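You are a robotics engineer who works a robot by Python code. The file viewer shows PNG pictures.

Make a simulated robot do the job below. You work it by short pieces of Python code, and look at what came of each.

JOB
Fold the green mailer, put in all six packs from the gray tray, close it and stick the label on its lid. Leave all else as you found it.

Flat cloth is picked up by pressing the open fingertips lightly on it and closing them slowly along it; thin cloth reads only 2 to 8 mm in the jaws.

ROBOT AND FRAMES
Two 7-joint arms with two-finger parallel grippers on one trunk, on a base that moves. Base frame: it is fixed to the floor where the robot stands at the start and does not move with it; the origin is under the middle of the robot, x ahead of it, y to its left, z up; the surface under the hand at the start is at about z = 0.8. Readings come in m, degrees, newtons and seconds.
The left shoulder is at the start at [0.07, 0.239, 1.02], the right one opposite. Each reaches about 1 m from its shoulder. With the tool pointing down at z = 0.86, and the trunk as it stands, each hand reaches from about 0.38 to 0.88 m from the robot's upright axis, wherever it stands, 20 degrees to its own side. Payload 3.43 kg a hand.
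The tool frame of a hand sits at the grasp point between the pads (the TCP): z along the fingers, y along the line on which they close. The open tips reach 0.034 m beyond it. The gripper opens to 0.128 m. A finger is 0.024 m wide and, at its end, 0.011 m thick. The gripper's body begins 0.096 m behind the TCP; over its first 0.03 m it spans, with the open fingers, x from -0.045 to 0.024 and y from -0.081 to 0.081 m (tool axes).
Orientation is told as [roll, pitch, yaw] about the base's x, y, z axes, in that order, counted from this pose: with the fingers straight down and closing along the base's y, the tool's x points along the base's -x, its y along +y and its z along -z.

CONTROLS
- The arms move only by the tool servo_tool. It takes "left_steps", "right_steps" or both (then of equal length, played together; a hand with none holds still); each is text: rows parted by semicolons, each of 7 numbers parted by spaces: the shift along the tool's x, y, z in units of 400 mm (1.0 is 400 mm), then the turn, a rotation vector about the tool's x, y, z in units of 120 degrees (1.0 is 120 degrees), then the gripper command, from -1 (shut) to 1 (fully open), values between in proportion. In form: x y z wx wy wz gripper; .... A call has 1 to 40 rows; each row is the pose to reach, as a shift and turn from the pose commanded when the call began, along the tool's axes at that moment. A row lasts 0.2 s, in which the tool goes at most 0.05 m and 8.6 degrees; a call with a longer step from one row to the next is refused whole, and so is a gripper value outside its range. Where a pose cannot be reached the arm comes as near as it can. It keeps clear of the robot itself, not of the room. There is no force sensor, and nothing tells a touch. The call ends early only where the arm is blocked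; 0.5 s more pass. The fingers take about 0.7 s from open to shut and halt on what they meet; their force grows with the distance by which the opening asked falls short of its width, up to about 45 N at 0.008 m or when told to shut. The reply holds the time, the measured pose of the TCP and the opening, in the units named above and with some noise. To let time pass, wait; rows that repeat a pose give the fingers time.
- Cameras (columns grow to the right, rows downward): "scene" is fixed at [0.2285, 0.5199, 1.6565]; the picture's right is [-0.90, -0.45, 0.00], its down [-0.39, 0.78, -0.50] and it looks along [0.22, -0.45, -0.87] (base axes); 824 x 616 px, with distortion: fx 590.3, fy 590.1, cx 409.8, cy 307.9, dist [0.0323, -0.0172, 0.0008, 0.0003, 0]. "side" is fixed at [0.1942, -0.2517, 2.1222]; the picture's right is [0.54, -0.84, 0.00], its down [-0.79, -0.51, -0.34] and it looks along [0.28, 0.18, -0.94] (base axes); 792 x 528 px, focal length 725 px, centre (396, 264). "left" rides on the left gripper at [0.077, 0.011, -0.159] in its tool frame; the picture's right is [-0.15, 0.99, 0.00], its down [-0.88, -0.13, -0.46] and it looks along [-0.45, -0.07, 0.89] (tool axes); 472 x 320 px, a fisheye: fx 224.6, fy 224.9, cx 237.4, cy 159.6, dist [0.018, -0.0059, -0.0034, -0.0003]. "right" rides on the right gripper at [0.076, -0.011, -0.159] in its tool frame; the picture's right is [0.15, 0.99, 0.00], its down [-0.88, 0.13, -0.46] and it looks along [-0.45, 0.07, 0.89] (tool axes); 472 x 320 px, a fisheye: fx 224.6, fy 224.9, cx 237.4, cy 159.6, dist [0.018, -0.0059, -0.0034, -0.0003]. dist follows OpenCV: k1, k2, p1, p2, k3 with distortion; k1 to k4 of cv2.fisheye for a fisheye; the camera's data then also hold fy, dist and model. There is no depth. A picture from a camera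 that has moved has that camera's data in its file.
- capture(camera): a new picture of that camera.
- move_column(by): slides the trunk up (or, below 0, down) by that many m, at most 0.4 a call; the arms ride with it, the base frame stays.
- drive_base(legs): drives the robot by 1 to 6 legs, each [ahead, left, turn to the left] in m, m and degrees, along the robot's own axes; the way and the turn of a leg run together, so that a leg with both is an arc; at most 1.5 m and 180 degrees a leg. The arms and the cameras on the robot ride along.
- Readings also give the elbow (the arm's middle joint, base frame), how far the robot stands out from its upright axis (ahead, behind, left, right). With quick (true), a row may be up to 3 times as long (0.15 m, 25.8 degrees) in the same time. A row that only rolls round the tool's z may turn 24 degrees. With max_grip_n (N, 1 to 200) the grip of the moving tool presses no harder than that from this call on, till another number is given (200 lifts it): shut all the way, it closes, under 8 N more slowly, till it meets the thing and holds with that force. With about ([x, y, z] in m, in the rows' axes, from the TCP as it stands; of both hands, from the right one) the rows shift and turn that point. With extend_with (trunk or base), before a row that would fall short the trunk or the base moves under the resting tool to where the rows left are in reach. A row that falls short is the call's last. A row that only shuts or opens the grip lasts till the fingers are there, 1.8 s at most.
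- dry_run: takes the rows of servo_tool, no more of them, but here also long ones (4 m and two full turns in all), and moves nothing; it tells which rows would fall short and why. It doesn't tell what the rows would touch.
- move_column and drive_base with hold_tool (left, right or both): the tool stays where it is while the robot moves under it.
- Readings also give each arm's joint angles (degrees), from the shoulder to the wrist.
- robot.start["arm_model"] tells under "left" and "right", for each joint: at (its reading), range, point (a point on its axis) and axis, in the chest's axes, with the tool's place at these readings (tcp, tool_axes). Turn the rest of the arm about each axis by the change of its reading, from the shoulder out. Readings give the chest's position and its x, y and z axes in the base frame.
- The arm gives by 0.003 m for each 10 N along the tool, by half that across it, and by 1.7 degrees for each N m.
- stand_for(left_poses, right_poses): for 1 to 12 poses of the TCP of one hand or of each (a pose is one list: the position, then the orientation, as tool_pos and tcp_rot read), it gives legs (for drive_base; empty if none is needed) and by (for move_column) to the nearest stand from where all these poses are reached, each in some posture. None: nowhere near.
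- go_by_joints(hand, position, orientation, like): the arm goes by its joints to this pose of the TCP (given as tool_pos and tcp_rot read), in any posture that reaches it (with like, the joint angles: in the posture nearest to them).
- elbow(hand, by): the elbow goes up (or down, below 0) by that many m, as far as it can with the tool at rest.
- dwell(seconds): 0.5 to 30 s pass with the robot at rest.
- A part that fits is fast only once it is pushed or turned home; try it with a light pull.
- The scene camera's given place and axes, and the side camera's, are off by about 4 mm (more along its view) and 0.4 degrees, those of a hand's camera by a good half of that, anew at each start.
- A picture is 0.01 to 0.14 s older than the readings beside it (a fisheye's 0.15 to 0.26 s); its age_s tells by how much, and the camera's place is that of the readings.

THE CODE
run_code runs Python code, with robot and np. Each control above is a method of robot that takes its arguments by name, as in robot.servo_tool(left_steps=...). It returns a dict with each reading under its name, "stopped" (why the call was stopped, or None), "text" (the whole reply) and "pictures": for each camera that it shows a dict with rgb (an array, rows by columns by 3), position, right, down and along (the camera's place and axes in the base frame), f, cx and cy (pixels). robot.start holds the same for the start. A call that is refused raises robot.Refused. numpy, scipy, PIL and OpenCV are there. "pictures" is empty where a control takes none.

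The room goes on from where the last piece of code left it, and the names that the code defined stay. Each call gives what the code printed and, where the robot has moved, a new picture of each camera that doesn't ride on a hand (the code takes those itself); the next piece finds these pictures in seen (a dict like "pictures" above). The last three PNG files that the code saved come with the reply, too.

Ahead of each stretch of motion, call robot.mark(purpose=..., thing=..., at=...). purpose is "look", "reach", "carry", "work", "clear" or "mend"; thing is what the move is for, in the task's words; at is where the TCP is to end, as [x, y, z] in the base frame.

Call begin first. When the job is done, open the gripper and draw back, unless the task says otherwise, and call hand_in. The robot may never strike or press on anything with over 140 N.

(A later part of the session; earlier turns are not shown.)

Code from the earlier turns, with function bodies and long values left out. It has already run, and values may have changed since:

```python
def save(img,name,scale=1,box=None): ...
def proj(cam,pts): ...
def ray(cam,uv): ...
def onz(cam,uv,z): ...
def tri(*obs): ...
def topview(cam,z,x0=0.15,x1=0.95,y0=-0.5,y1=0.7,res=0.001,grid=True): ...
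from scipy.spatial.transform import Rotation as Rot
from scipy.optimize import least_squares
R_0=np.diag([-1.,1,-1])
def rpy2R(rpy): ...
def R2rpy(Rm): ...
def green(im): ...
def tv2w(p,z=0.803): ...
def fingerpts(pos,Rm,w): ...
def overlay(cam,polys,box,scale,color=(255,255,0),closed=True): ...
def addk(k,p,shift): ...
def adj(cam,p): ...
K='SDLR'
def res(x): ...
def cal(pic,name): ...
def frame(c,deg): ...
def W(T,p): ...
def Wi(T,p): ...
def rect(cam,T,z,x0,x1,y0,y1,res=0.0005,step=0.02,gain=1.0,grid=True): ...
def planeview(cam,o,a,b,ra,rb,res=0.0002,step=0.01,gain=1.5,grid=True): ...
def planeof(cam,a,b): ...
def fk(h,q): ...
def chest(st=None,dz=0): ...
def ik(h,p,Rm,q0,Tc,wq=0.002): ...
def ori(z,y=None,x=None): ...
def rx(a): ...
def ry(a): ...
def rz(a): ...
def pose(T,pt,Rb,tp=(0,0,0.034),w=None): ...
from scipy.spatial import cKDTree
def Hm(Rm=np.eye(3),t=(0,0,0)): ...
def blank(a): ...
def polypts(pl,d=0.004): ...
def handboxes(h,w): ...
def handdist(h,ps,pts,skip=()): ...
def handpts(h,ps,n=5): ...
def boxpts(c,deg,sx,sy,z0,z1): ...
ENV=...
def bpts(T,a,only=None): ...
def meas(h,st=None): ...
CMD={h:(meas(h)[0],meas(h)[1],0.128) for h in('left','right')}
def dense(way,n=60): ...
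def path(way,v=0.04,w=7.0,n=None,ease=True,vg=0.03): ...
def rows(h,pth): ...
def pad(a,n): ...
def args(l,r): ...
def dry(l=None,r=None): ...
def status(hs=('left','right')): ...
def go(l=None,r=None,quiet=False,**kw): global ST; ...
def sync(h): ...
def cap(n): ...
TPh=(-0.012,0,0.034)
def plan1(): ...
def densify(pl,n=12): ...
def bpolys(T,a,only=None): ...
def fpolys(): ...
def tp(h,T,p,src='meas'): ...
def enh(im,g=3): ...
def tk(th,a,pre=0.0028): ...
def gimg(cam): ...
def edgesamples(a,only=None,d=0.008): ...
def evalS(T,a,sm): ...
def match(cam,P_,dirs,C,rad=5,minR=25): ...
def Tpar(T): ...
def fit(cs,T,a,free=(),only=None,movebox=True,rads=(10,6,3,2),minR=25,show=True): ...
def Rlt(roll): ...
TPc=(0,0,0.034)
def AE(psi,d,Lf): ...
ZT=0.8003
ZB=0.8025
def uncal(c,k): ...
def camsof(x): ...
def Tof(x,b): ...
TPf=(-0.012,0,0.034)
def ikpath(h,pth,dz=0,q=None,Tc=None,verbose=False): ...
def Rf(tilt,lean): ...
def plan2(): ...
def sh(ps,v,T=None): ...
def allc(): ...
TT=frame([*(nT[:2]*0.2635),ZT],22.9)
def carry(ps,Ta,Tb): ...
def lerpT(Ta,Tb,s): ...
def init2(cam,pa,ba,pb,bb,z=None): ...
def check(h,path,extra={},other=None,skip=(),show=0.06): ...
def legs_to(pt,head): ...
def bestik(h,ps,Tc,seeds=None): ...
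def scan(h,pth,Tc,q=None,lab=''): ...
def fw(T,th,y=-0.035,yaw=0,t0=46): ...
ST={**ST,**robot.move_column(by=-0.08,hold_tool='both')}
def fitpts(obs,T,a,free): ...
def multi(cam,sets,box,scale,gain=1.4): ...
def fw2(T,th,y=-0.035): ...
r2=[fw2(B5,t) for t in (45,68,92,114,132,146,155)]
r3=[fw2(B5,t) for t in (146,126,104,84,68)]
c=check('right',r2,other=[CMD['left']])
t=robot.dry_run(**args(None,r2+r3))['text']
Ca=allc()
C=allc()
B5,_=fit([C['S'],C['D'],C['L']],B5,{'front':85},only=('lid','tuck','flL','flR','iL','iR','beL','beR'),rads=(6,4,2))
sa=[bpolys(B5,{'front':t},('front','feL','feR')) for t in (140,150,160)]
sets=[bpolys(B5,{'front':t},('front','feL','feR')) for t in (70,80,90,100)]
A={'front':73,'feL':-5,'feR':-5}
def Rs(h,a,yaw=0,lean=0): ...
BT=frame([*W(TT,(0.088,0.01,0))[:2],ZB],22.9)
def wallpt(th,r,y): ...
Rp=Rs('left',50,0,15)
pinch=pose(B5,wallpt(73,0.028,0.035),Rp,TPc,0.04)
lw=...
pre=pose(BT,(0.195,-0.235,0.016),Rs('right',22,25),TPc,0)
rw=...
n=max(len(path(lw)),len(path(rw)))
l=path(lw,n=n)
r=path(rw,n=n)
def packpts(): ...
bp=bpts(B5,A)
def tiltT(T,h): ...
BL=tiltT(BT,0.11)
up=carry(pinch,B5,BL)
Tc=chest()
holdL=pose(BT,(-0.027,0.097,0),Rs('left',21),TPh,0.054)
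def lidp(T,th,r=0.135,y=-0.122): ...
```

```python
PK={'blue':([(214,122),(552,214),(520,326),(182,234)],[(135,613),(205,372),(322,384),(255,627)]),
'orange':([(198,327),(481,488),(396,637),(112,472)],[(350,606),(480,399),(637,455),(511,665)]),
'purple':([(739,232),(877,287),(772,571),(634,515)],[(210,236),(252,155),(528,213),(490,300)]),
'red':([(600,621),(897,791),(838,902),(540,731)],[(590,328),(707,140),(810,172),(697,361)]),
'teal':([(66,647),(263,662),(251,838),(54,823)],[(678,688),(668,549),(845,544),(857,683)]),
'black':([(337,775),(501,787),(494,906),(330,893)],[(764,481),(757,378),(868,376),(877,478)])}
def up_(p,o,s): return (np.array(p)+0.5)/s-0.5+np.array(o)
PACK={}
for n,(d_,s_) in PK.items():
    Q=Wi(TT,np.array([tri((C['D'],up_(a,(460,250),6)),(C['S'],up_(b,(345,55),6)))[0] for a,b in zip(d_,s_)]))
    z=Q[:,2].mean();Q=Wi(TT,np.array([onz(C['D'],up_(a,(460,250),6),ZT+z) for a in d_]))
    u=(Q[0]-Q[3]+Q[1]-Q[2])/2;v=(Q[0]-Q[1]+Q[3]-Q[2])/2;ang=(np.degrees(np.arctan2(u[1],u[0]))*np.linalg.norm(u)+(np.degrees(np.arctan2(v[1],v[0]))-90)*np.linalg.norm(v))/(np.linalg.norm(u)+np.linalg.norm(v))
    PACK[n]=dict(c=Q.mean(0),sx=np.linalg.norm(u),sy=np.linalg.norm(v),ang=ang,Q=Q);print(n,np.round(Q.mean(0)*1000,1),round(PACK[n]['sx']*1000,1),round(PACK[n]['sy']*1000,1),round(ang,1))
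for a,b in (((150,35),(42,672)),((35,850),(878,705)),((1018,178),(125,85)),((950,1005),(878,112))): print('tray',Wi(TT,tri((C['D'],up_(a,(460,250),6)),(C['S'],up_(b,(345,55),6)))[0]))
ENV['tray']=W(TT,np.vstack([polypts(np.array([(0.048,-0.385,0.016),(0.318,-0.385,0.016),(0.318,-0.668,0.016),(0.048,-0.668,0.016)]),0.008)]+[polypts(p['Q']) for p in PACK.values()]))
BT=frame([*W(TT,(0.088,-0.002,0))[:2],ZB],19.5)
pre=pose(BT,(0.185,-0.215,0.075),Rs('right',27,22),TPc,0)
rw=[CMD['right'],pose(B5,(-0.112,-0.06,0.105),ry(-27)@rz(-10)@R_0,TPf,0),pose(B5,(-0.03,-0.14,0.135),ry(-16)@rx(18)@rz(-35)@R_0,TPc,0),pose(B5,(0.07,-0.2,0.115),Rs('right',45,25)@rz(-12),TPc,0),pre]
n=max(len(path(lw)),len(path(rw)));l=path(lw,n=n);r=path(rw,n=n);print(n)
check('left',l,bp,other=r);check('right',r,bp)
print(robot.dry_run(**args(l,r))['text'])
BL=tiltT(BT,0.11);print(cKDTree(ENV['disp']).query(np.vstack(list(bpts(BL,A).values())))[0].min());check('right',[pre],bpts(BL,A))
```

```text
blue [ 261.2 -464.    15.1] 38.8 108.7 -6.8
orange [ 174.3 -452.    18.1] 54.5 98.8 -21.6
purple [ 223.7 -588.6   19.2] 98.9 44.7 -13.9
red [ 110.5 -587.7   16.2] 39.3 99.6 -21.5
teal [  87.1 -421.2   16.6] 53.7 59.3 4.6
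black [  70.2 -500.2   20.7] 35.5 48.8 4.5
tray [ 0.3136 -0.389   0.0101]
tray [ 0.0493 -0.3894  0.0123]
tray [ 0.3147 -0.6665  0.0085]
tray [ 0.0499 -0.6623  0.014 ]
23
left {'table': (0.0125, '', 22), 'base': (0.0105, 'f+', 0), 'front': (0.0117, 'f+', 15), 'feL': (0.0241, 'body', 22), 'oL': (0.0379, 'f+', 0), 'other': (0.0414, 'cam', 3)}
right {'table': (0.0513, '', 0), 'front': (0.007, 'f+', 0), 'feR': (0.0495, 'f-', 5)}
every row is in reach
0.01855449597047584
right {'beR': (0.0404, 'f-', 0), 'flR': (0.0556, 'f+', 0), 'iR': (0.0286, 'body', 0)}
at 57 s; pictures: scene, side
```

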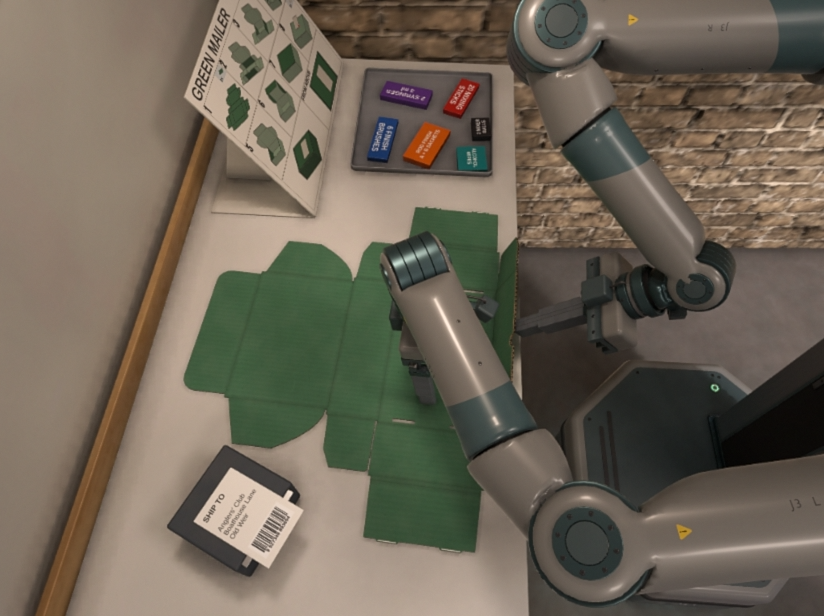

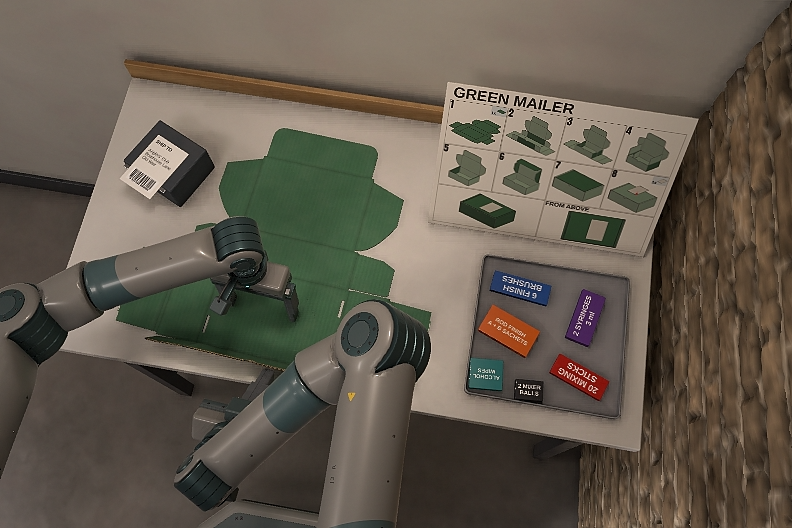

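```python
pre=pose(BT,(0.2,-0.215,0.07),Rs('right',27,12),TPc,0)
rw[-1]=pre;rw[-2]=pose(B5,(0.075,-0.2,0.115),Rs('right',45,20)@rz(-12),TPc,0)
n=max(len(path(lw)),len(path(rw)));l=path(lw,n=n);r=path(rw,n=n)
check('right',r,bp);t=robot.dry_run(**args(l,r))['text'];print(t);assert t.startswith('every')
robot.mark(purpose='reach',thing='green mailer (front wall, to lift the blank)',at=list(map(float,l[-1][0])))
go(l,r);C=allc()
save(np.vstack([multi(C[k],[bpolys(B5,A)],(0,0,472,320),2) for k in 'LR']),'a.png')
```

```text
right {'table': (0.051, '', 0), 'front': (0.007, 'f+', 0), 'feR': (0.0488, 'f-', 5), 'beR': (0.0599, 'f-', 22)}
every row is in reach
left pos [0.2586 0.1596 0.8536] err mm(box) [0.2 0.1 0.2] rot err [-0.18  0.18 -0.24] w 0.0408 q [ 39.  40. -53. 120.  68. -65. 142.] elb [-0.111, 0.4734, 0.9546]
right pos [ 0.5902 -0.0318  0.8857] err mm(box) [ 0.9  0.2 -2.2] rot err [-0.12 -0.07 -0.08] w 0.0003 q [ 64.  45. -74.  64. -40.  54. -85.] elb [0.3448, -0.4373, 1.071]
t 63.3 chest [-0.1909, -0.1003, 1.209]
at 63 s; pictures: scene, side, a.png
```

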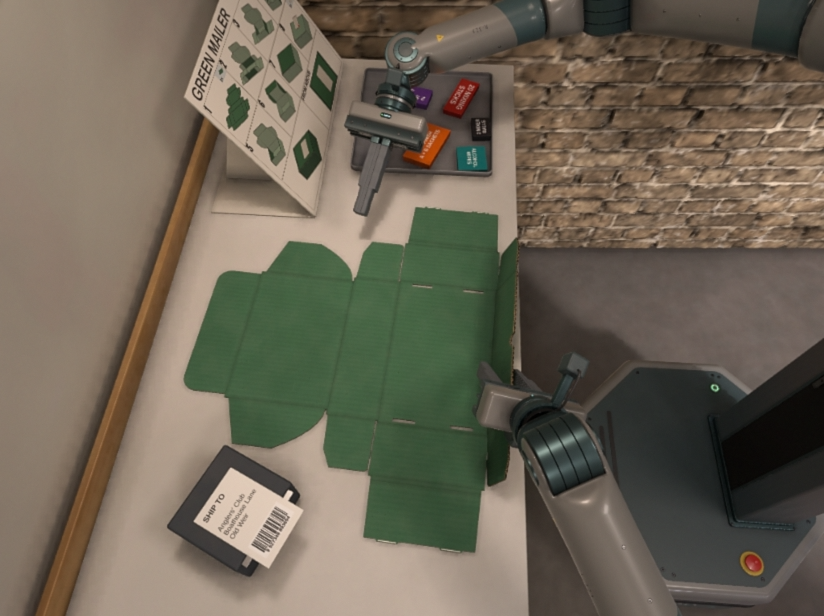

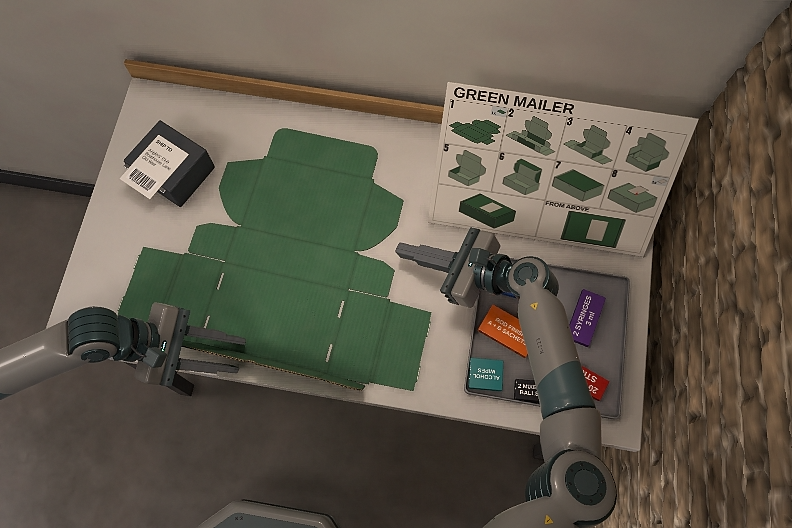

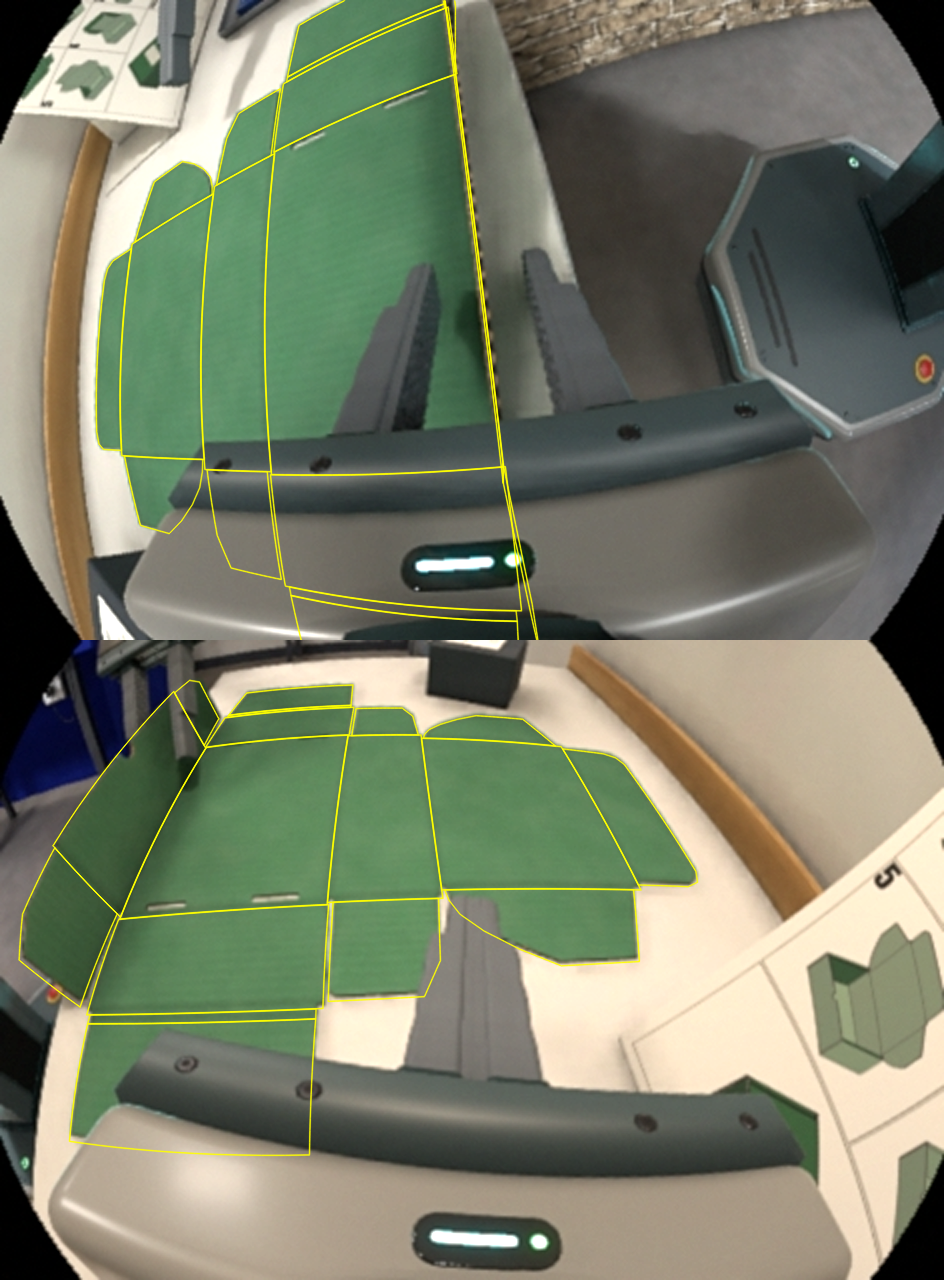

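```python
robot.mark(purpose='work',thing='green mailer (lift the front to open a gap under the lid)',at=list(map(float,carry(pinch,B5,tiltT(BT,0.11))[0])))
go([(pinch[0],pinch[1],0.0)],quiet=True);print('grip',ST['left_grip_width'])
pc=(pinch[0],pinch[1],0.0)
l=[carry(pc,B5,tiltT(lerpT(B5,BT,s),0.11*s)) for s in (0.08,0.28,0.52,0.76,0.93,1.0)]
go(l);C=allc();BL=tiltT(BT,0.11)
save(np.vstack([multi(C[k],[bpolys(BL,A)],(0,0,472,320),2) for k in 'LR']),'a.png')
```

```text
grip 0.0022
left pos [0.2255 0.1611 0.9668] err mm(box) [-1.1  2.3  1.3] rot err [-0.12  0.02 -0.11] w 0.0024 q [ 51.  42. -49. 124.  87. -78. 156.] elb [-0.0739, 0.4947, 1.0151]
right pos [ 0.5901 -0.0317  0.8857] err mm(box) [ 0.9  0.4 -2.2] rot err [-0.12 -0.07 -0.08] w 0.0003 q [ 64.  45. -74.  64. -40.  54. -85.] elb [0.3448, -0.4373, 1.071]
t 65.5 chest [-0.1908, -0.1001, 1.2093]
at 66 s; pictures: scene, side, a.png
```

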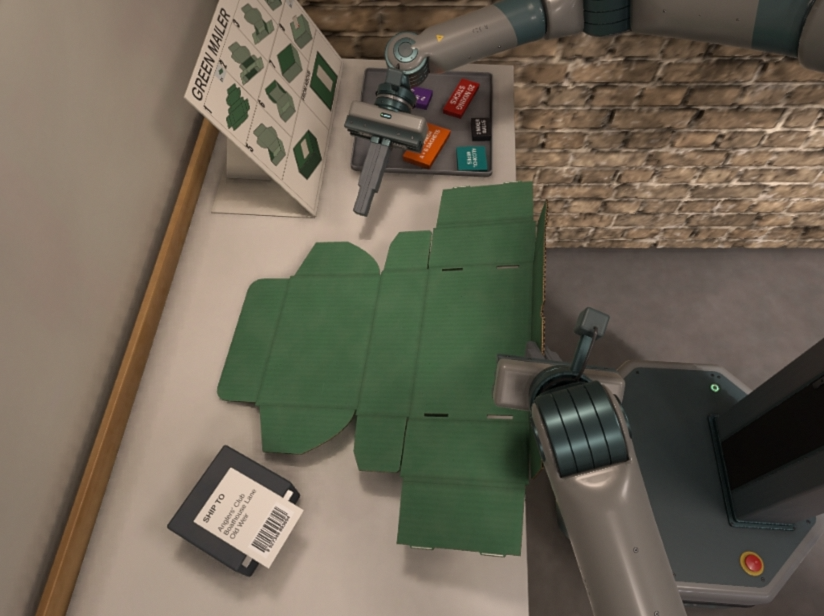

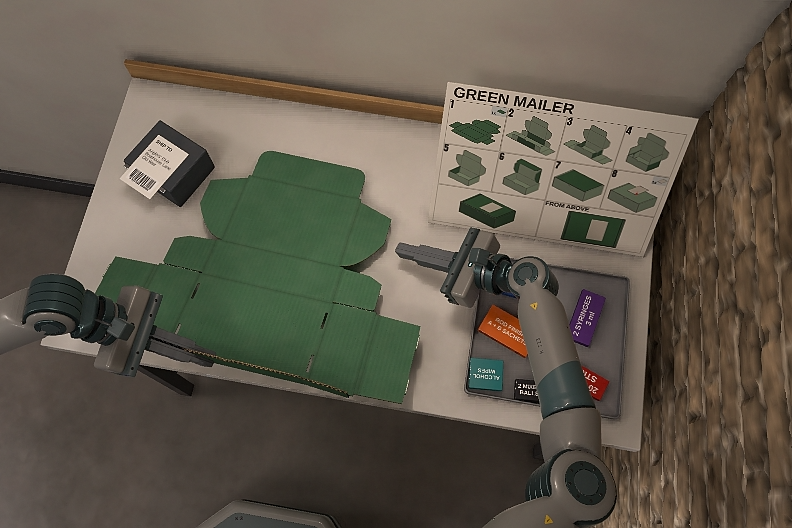

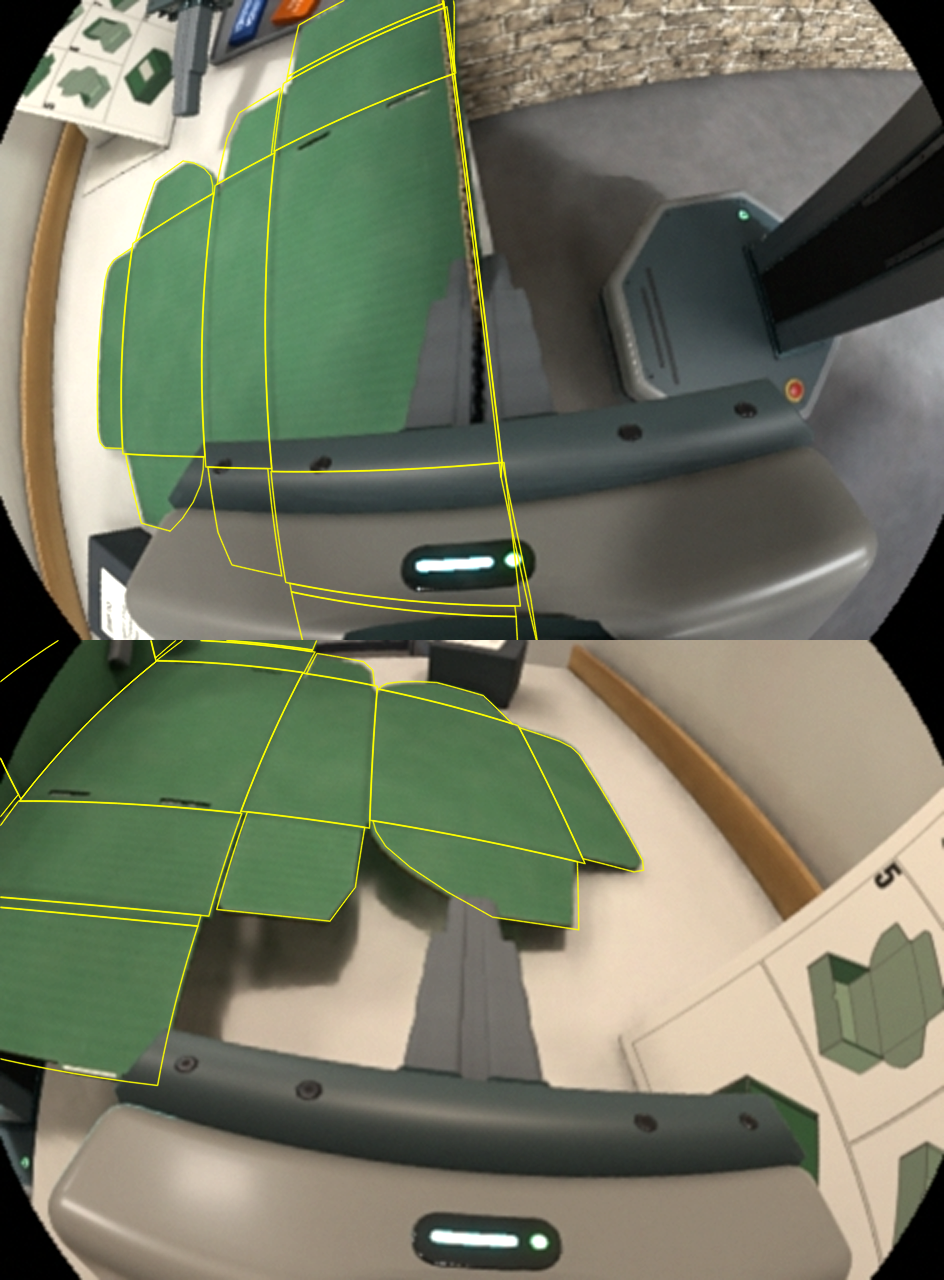

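```python
Ru=Rs('right',21,11)
rw=[CMD['right'],pose(BT,(0.198,-0.195,0.03),Rs('right',23,11),TPc,0),pose(BT,(0.201,-0.165,0.0145),Ru,TPc,0),pose(BT,(0.207,-0.122,0.013),Ru,TPc,0)]
r=path(rw,v=0.03);c=check('right',r,bpts(BL,A))
t=robot.dry_run(**args(None,r))['text'];print(t);assert t.startswith('every') and c['table'][0]>0.002 and c['tray'][0]>0.003 and c['card'][0]>0.005
robot.mark(purpose='reach',thing='green mailer (under the lid)',at=list(map(float,r[-1][0])))
go(None,r);C=allc()
save(np.vstack([multi(C[k],[bpolys(BL,A)],(0,0,472,320),2) for k in 'LR']),'a.png')
```

```text
right {'table': (0.004, '', 5), 'card': (0.0441, 'body', 5), 'tray': (0.0252, 'wrist', 3), 'back': (0.0453, 'f-u', 5), 'lid': (0.0145, 'f+', 5), 'beR': (0.0214, 'body', 5), 'flR': (-0.0044, 'f+u', 5), 'oR': (0.0309, 'body', 5), 'sR': (0.032, 'body', 5), 'iR': (0.0201, 'body', 5)}
every row is in reach
left pos [0.2264 0.1637 0.967 ] err mm(box) [0.6 4.5 1.5] rot err [0.28 0.09 1.32] w 0.0024 q [ 51.  42. -49. 124.  86. -78. 157.] elb [-0.0748, 0.4999, 1.0159]
right pos [0.5676 0.0555 0.8292] err mm(box) [ 1.5 -1.4  1.5] rot err [-0.43 -0.1  -0.67] w 0.0003 q [ 58.  34. -72.  56. -36.  51. -94.] elb [0.3419, -0.3635, 1.022]
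t 67.4 chest [-0.1913, -0.1014, 1.2096]
at 67 s; pictures: scene, side, a.png
```

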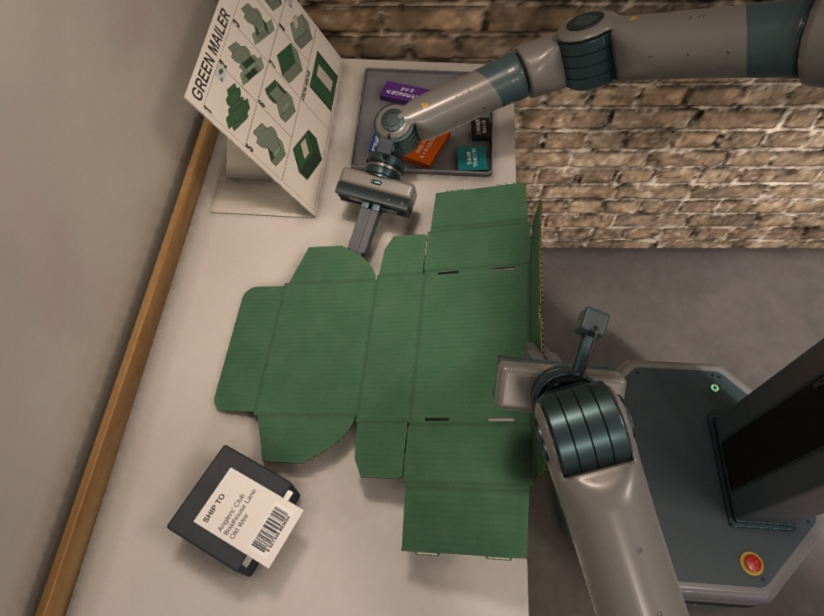

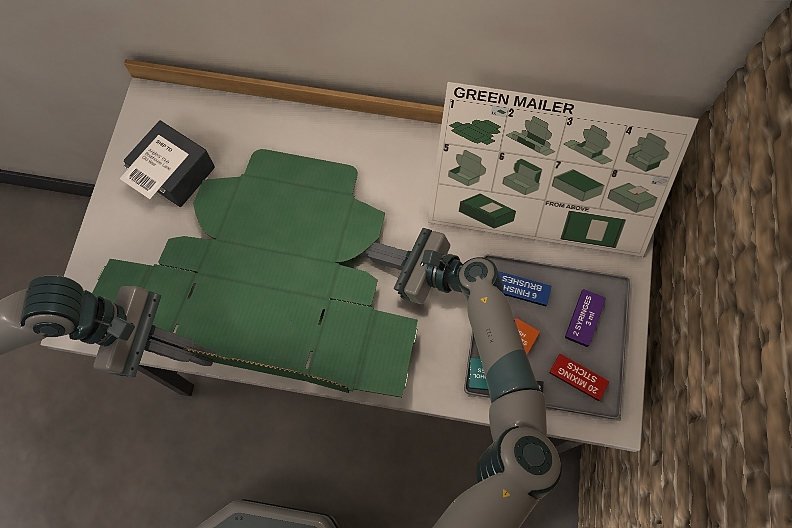

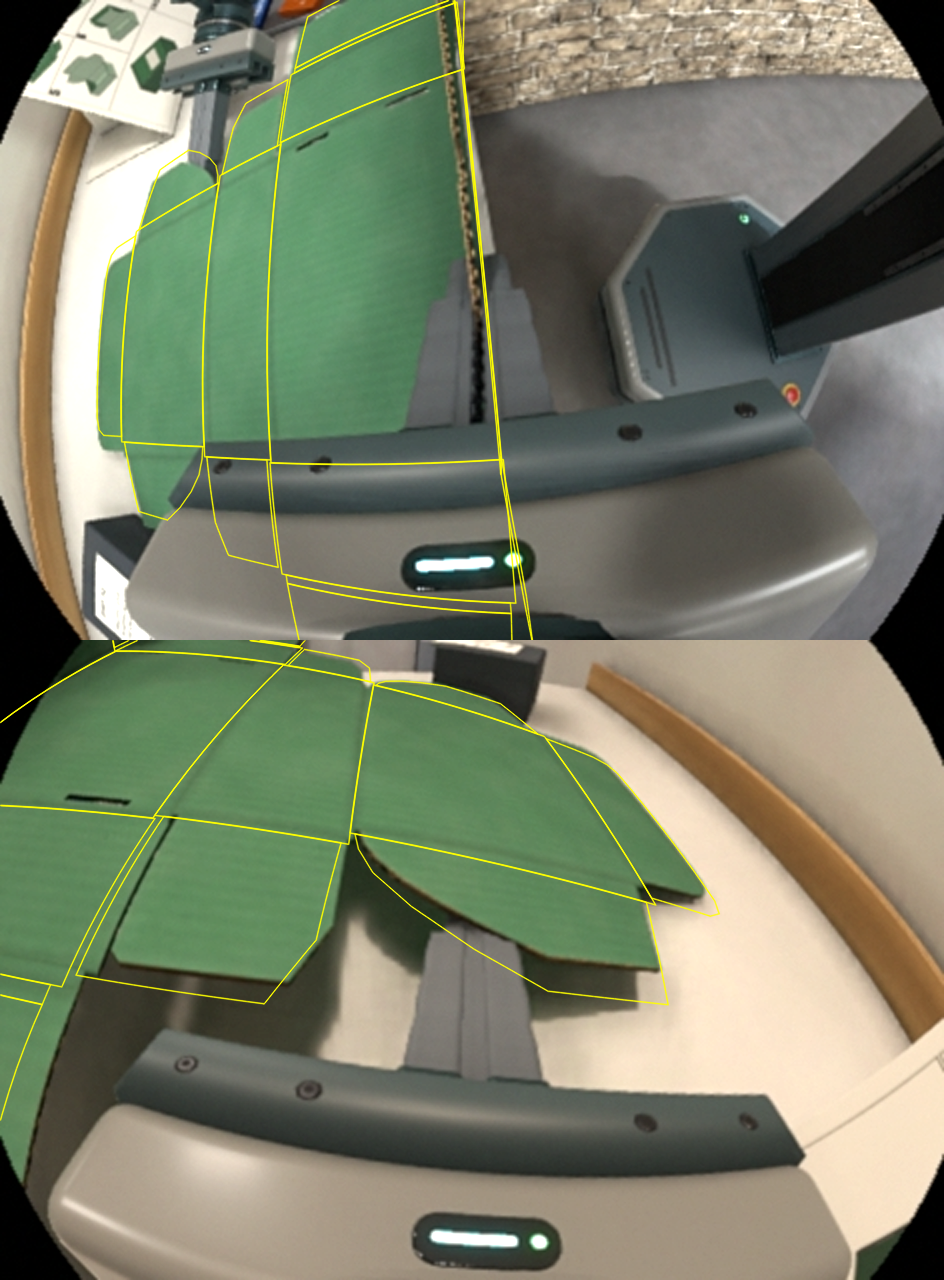

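```python
def pitchT(T,h,deg): return T@Hm(np.eye(3),(-0.081,0,h))@Hm(ry(deg))@Hm(np.eye(3),(0.081,0,0))
BT2=BT@Hm(np.eye(3),(-0.081,0.05,0))@Hm(rz(0.8))@Hm(np.eye(3),(0.081,-0.05,0))
l=[carry(pc,B5,pitchT(BT2,h,np.degrees(np.arcsin((h-0.044)/0.281)))) for h in (0.102,0.08,0.052,0.026,0.008,0.001)]
robot.mark(purpose='carry',thing='green mailer (set the front down)',at=list(map(float,l[-1][0])))
go(l+[(l[-1][0],l[-1][1],0.045)]);C=allc()
def fitT(cs,T,a,free=(),only=None,rads=(10,6,3,2),prior=1.0):
    a=dict(a);sm=edgesamples(a,only);x=np.r_[np.zeros(6),[a.get(k,0.) for k in free]];x00=x.copy()
    def un(x): return T@Hm(Rot.from_rotvec(np.radians(x[3:6])).as_matrix(),x[:3]/1000),{**a,**dict(zip(free,x[6:]))}
    for rad in rads:
        Pp=evalS(*un(x),sm);ms=[match(c,*Pp,rad=rad) for c in cs]
        def f(x):
            Pq=evalS(*un(x),sm)[0];return np.concatenate([((proj(c,Pq[m[0]])-m[1])*m[2]).sum(1) for c,m in zip(cs,ms) if len(m[0])]+[(x-x00)*0.02*prior])
        s=least_squares(f,x,loss='cauchy',f_scale=max(rad/3,0.6));x=s.x
    T2,a2=un(x);print('fitT',np.round(x,1),[len(m[0]) for m in ms],round(float(np.median(np.abs(s.fun))),2));return T2,a2
Bq,_=fitT([C[k] for k in K],pitchT(BT2,0,-8.8),A)
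print('flap edge pts vs tip',tp('right',Bq,TPc),'front crease',Wi(BT,W(Bq,[(-0.081,0.12,0),(-0.081,-0.12,0)])))
save(np.vstack([multi(C[k],[bpolys(Bq,A)],(0,0,472,320),2) for k in 'LR']),'a.png')
```

```text
left pos [0.208  0.1524 0.8539] err mm(box) [-0.5  0.3  2.3] rot err [-0.3  -0.04 -0.09] w 0.045 q [ 31.  46. -53. 131.  54. -60. 146.] elb [-0.1708, 0.4802, 0.948]
right pos [0.5668 0.0572 0.8268] err mm(box) [ 1.4  0.5 -0.9] rot err [-0.41 -0.03 -0.28] w 0.0003 q [ 58.  34. -72.  55. -36.  51. -94.] elb [0.3423, -0.3587, 1.0194]
t 69.1 chest [-0.1916, -0.1014, 1.2096]
fitT [ 2.3  1.8  1.8 -5.   6.6  1.6] [202, 168, 144, 87] 0.38
flap edge pts vs tip [ 201.9 -130.5  -22. ] front crease [[-0.0831  0.1195  0.0008]
 [-0.0753 -0.1194  0.0221]]
at 69 s; pictures: scene, side, a.png
```

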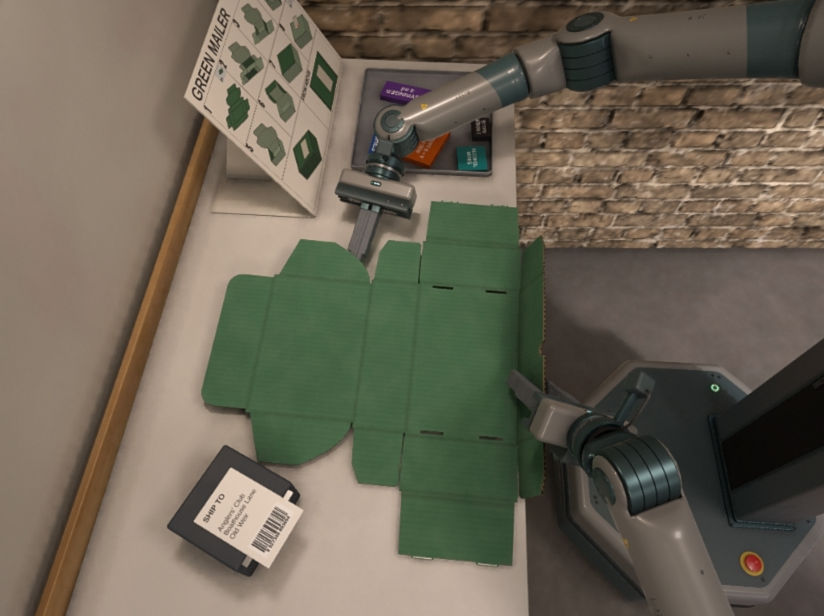

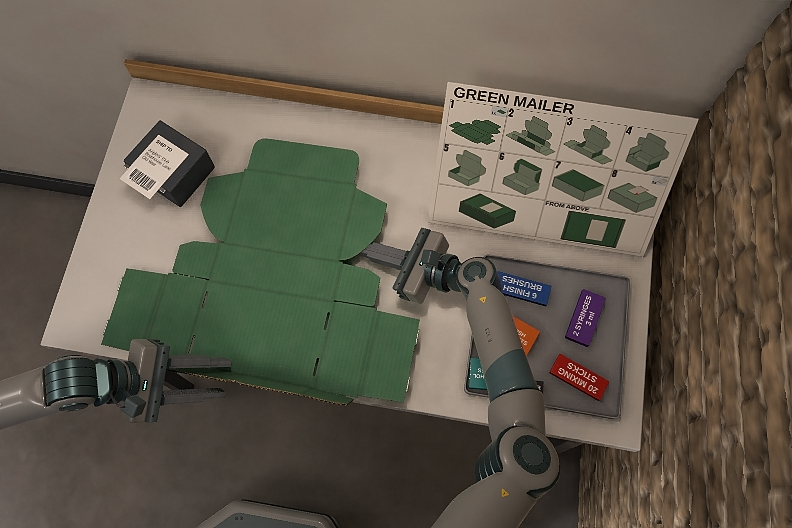

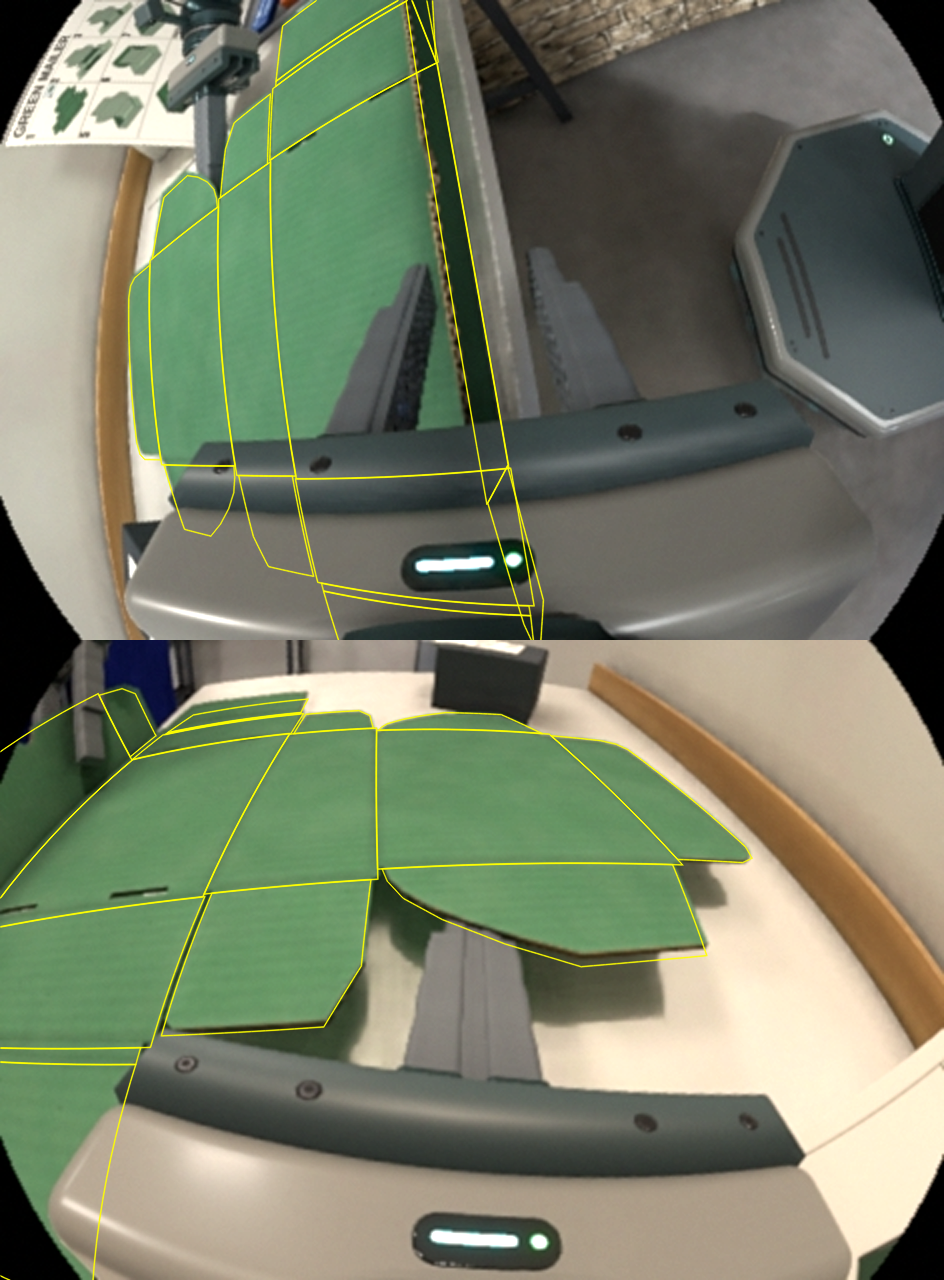

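```python
B6=frame([Bq[0,3],Bq[1,3],ZB],np.degrees(np.arctan2(Bq[1,0],Bq[0,0])));B0=B6.copy();print(Tpar(B6),Wi(TT,B6[:3,3]))
holdL=pose(B6,(-0.024,0.093,-0.0062),Rs('left',22),TPh,0.056)
m=CMD['left']
lw=[m,(m[0]-m[1][:,2]*0.05+[0,0,0.012],m[1],0.045),pose(B6,(-0.1,0.1,0.108),Rs('left',40,0,12),TPc,0.05),pose(B6,(-0.03,0.105,0.09),Rs('left',26,0,2),TPc,0.056),sh(holdL,(0,0.003,0.04)),sh(holdL,(0,0,0.016))]
l=path(lw)+[sh(holdL,(0,0,0.007)),holdL]
c=check('left',l[:-2],bpts(Bq,A));t=robot.dry_run(**args(l,None))['text'];print(t,len(l))
if t.startswith('every') and c['front'][0]>0.002 and c['feL'][0]>0.003:
    robot.mark(purpose='reach',thing='green mailer (pin the base)',at=list(map(float,l[-1][0])))
    go(l);C=allc();print(tp('left',B6,TPh))
    B7,A7=fitT([C[k] for k in K],B6,{**A,'back':18},free=('back','lid','flR'),rads=(14,8,4,2))
    save(np.vstack([multi(C[k],[bpolys(B7,A7)],(0,0,472,320),2) for k in 'LR']),'a.png')
```

```text
[ 0.3258  0.137  21.564 ] [0.0899 0.0009 0.0022]
left {'table': (0.012, '', 9), 'base': (0.0031, 'f-', 9), 'front': (0.0125, 'f-', 0), 'feL': (0.0126, 'body', 9), 'beL': (0.0484, 'body', 9), 'oL': (0.0175, 'f-', 9), 'sL': (0.0337, 'body', 9), 'iL': (0.0313, 'body', 9)}
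every row is in reach 12
left pos [0.2594 0.2416 0.8283] err mm(box) [0.7 1.7 8.1] rot err [-0.9  -0.11  0.02] w 0.0561 q [ 30.  42. -42.  92. 116. -62. 102.] elb [-0.161, 0.471, 0.9354]
right pos [0.5648 0.0578 0.8269] err mm(box) [-0.3  1.7 -0.8] rot err [-0.63 -0.04 -0.37] w 0.0003 q [ 58.  34. -72.  55. -36.  51. -94.] elb [0.3423, -0.3587, 1.0194]
t 72.0 chest [-0.1919, -0.1022, 1.2091]
[-23.2  94.3   2.4]
fitT [ 0.6  0.1  7.5 -2.7  0.9  0.2 10.3 -1.6  9.6] [195, 193, 129, 84] 0.34
at 72 s; pictures: scene, side, a.png
```

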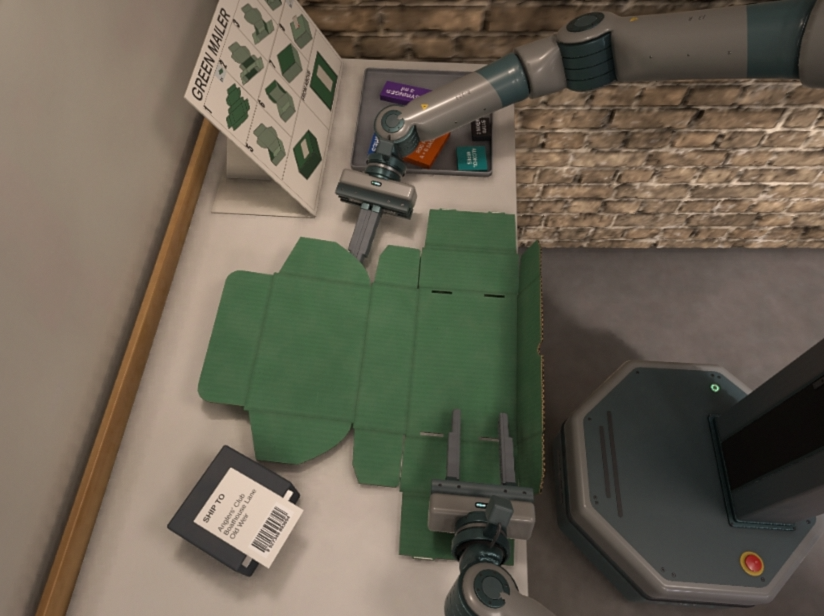

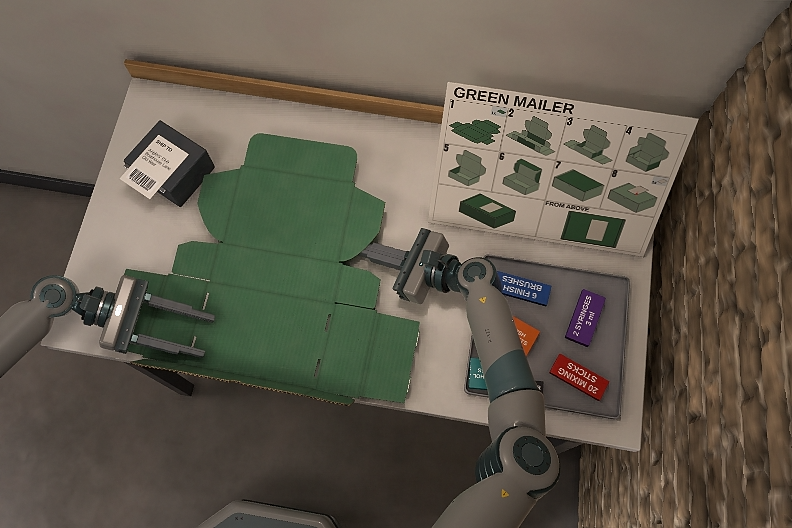

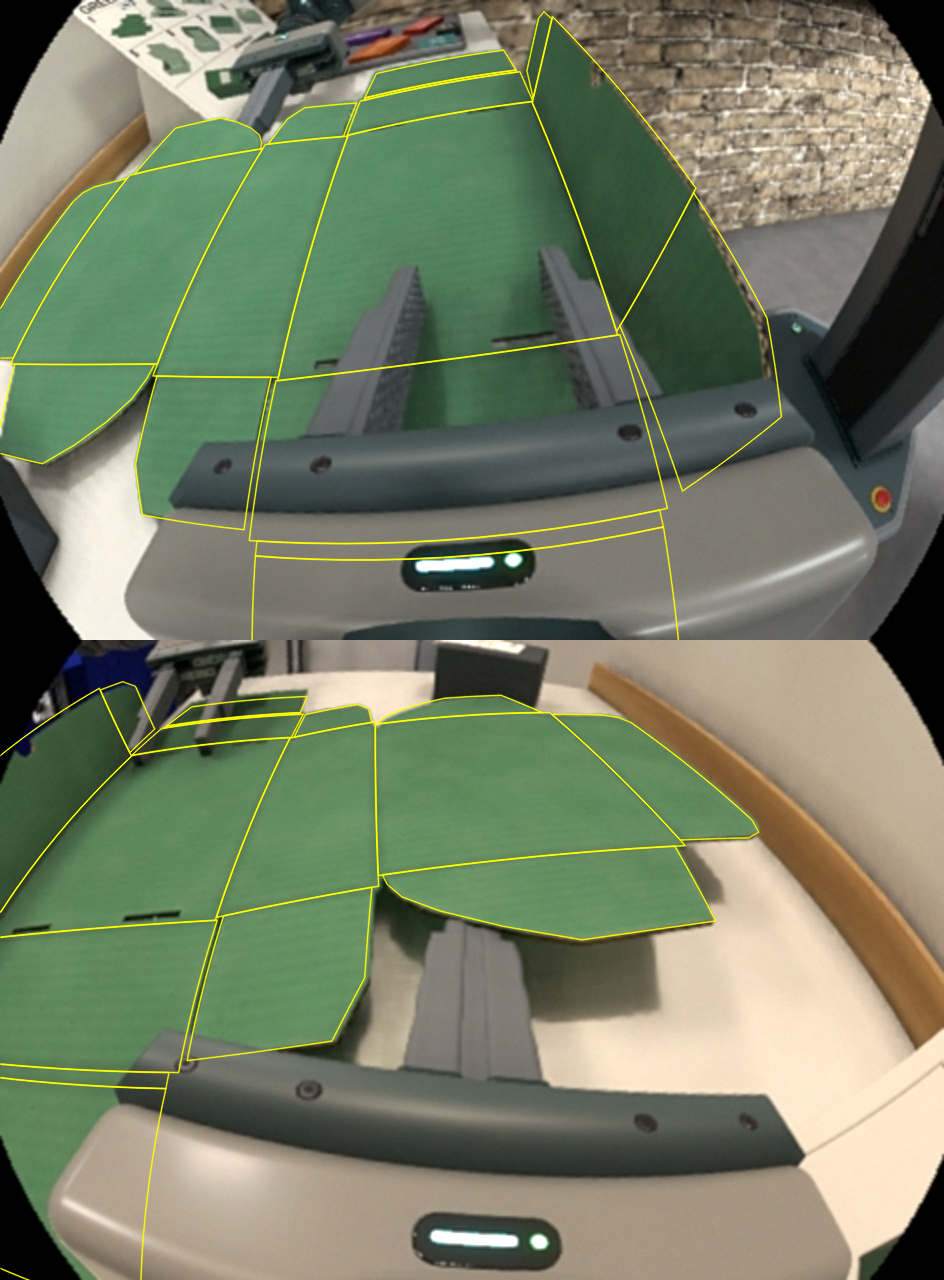

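```python
def lidp(T,th,r,y,a,yaw):
    t=np.radians(th);g=0.0015+0.011*abs(np.sin(t))+0.012*np.cos(np.radians(a))*abs(np.cos(t))
    return pose(T,(0.082+r*np.cos(t)+g*np.sin(t),y,r*np.sin(t)-0.0015-g*np.cos(t)),Rs('right',a,yaw),TPc,0)
print(tp('right',B6,TPc,'cmd'))
rw=[CMD['right'],pose(B6,(0.205,-0.129,0.026),Rs('right',15,11),TPc,0),pose(B6,(0.208,-0.122,0.042),Rs('right',9,8),TPc,0),lidp(B6,38,0.136,-0.113,7,5),lidp(B6,56,0.132,-0.106,8,1),lidp(B6,76,0.124,-0.102,12,-2),lidp(B6,98,0.114,-0.1,17,-2)]
r=path(rw,v=0.024);c=check('right',r,bpts(B6,A,('front','feR','oR','iR')));t=robot.dry_run(**args(None,r))['text'];print(t,len(r))
assert t.startswith('every') and c['tray'][0]>0.005 and c['card'][0]>0.005 and c['table'][0]>0.002
robot.mark(purpose='work',thing='green mailer (fold up the back wall)',at=list(map(float,r[-1][0])))
go(None,r);C=allc()
B7,A7=fitT([C[k] for k in K],B6,{**A,'back':96},free=('back','lid','flR'),rads=(14,8,4,2))
save(np.vstack([multi(C[k],[bpolys(B7,A7)],(0,0,472,320),2) for k in 'LR']),'a.png')
```

```text
[ 200.6 -132.3   13. ]
right {'table': (0.0111, '', 0), 'card': (0.0286, 'body', 1), 'tray': (0.019, 'wrist', 1), 'oR': (0.0482, 'body', 0), 'iR': (0.0245, 'body', 0)}
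every row is in reach 10
left pos [0.2596 0.2409 0.8293] err mm(box) [0.7 0.9 9.1] rot err [-1.2  -0.11  0.02] w 0.0561 q [ 30.  42. -42.  92. 116. -62. 101.] elb [-0.1618, 0.4696, 0.935]
right pos [0.451  0.0425 0.9225] err mm(box) [ 0.6 -1.4 -3.3] rot err [ 0.41 -0.36 -0.61] w 0.0003 q [ 59.  44. -73.  81. -36.  54. -88.] elb [0.3374, -0.433, 1.0518]
t 74.6 chest [-0.1919, -0.1015, 1.2083]
fitT [-15.3  21.2   9.8  -2.1  -0.4   0.2  88.5   1.4  -0.1] [171, 175, 88, 27] 0.58
at 75 s; pictures: scene, side, a.png
```

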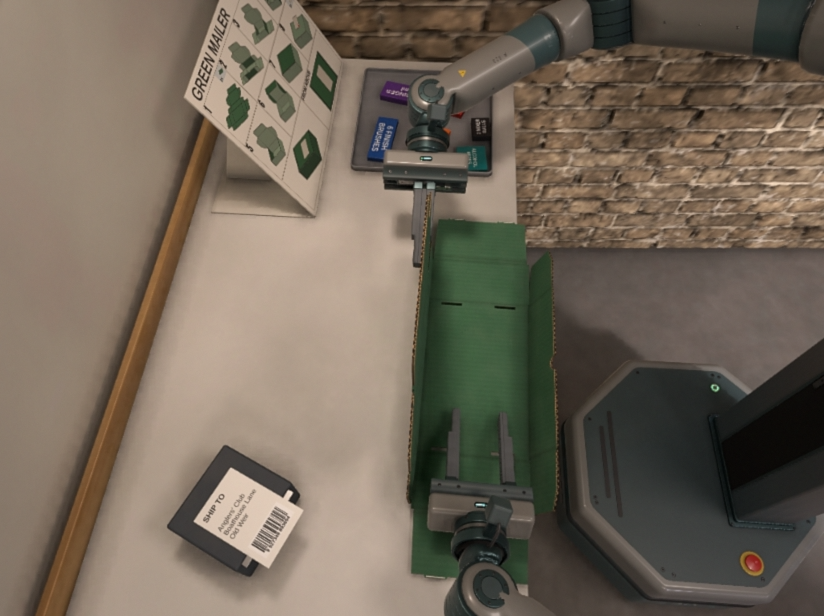

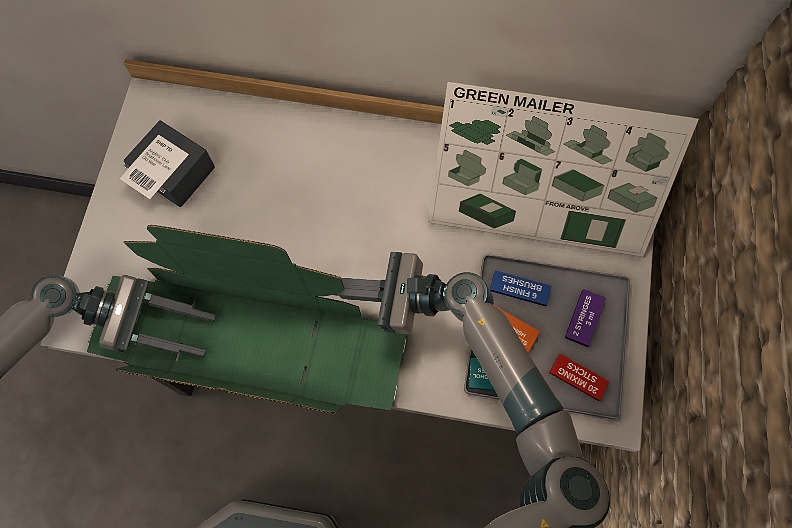

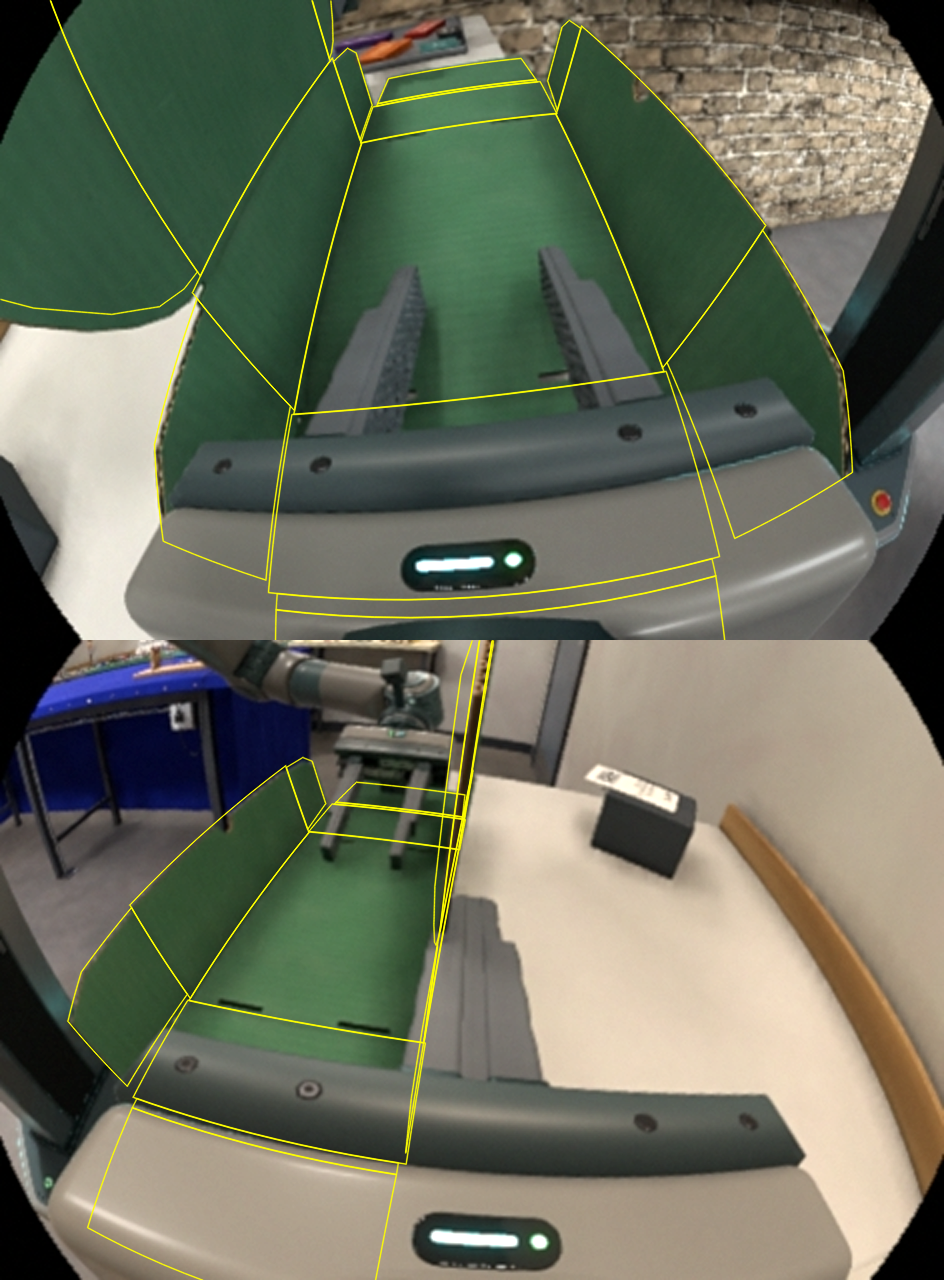

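```python
def flat(T): return frame([T[0,3],T[1,3],ZB],np.degrees(np.arctan2(T[1,0],T[0,0])))
B8=flat(B7);print(tp('right',B8,TPc,'cmd'))
rw=[CMD['right'],lidp(B8,84,0.112,-0.118,10,-9),lidp(B8,66,0.115,-0.112,4,-13),lidp(B8,46,0.122,-0.11,1,-13)]
r=path(rw,v=0.03);c=check('right',r,bpts(B8,A,('front','feR','oR','iR')));t=robot.dry_run(**args(None,r))['text'];print(t,len(r))
assert t.startswith('every') and c['tray'][0]>0.005 and c['card'][0]>0.005 and c['table'][0]>0.002
robot.mark(purpose='mend',thing='green mailer (free the finger from the flap edge)',at=list(map(float,r[-1][0])))
go(None,r);C=allc()
B7,A7=fitT([C[k] for k in K],B8,{**A,'back':46},free=('back','lid','flR','oL'),rads=(14,8,4,2))
print(tp('left',B7,TPh),tp('right',B7,TPc))
save(np.vstack([multi(C[k],[bpolys(B7,A7)],(0,0,472,320),2) for k in 'LR']),'a.png')
```

```text
[  95.  -121.5  113.3]
right {'table': (0.0296, '', 5), 'card': (0.0165, 'body', 5), 'tray': (0.0152, 'wrist', 5), 'iR': (0.0597, 'body', 4)}
right hand would fall short: row 5, 6 (row 5: the arm is stretched; short by 0.019 m and 1.0 degrees; the last pose is in reach with the trunk moved by -0.1 m; with extend_with the robot looks for a place from which the rows are in reach) 6
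Traceback (most recent call last):
  File "code51", line 6, in <module>
    assert t.startswith('every') and c['tray'][0]>0.005 and c['card'][0]>0.005 and c['table'][0]>0.002
           ^^^^^^^^^^^^^^^^^^^^^^^^^^^^^^^^^^^^^^^^^^^^^^^^^^^^^^^^^^^^^^^^^^^^^^^^^^^^^^^^^^^^^^^^^^^
AssertionError
at 75 s; pictures: scene, side
```

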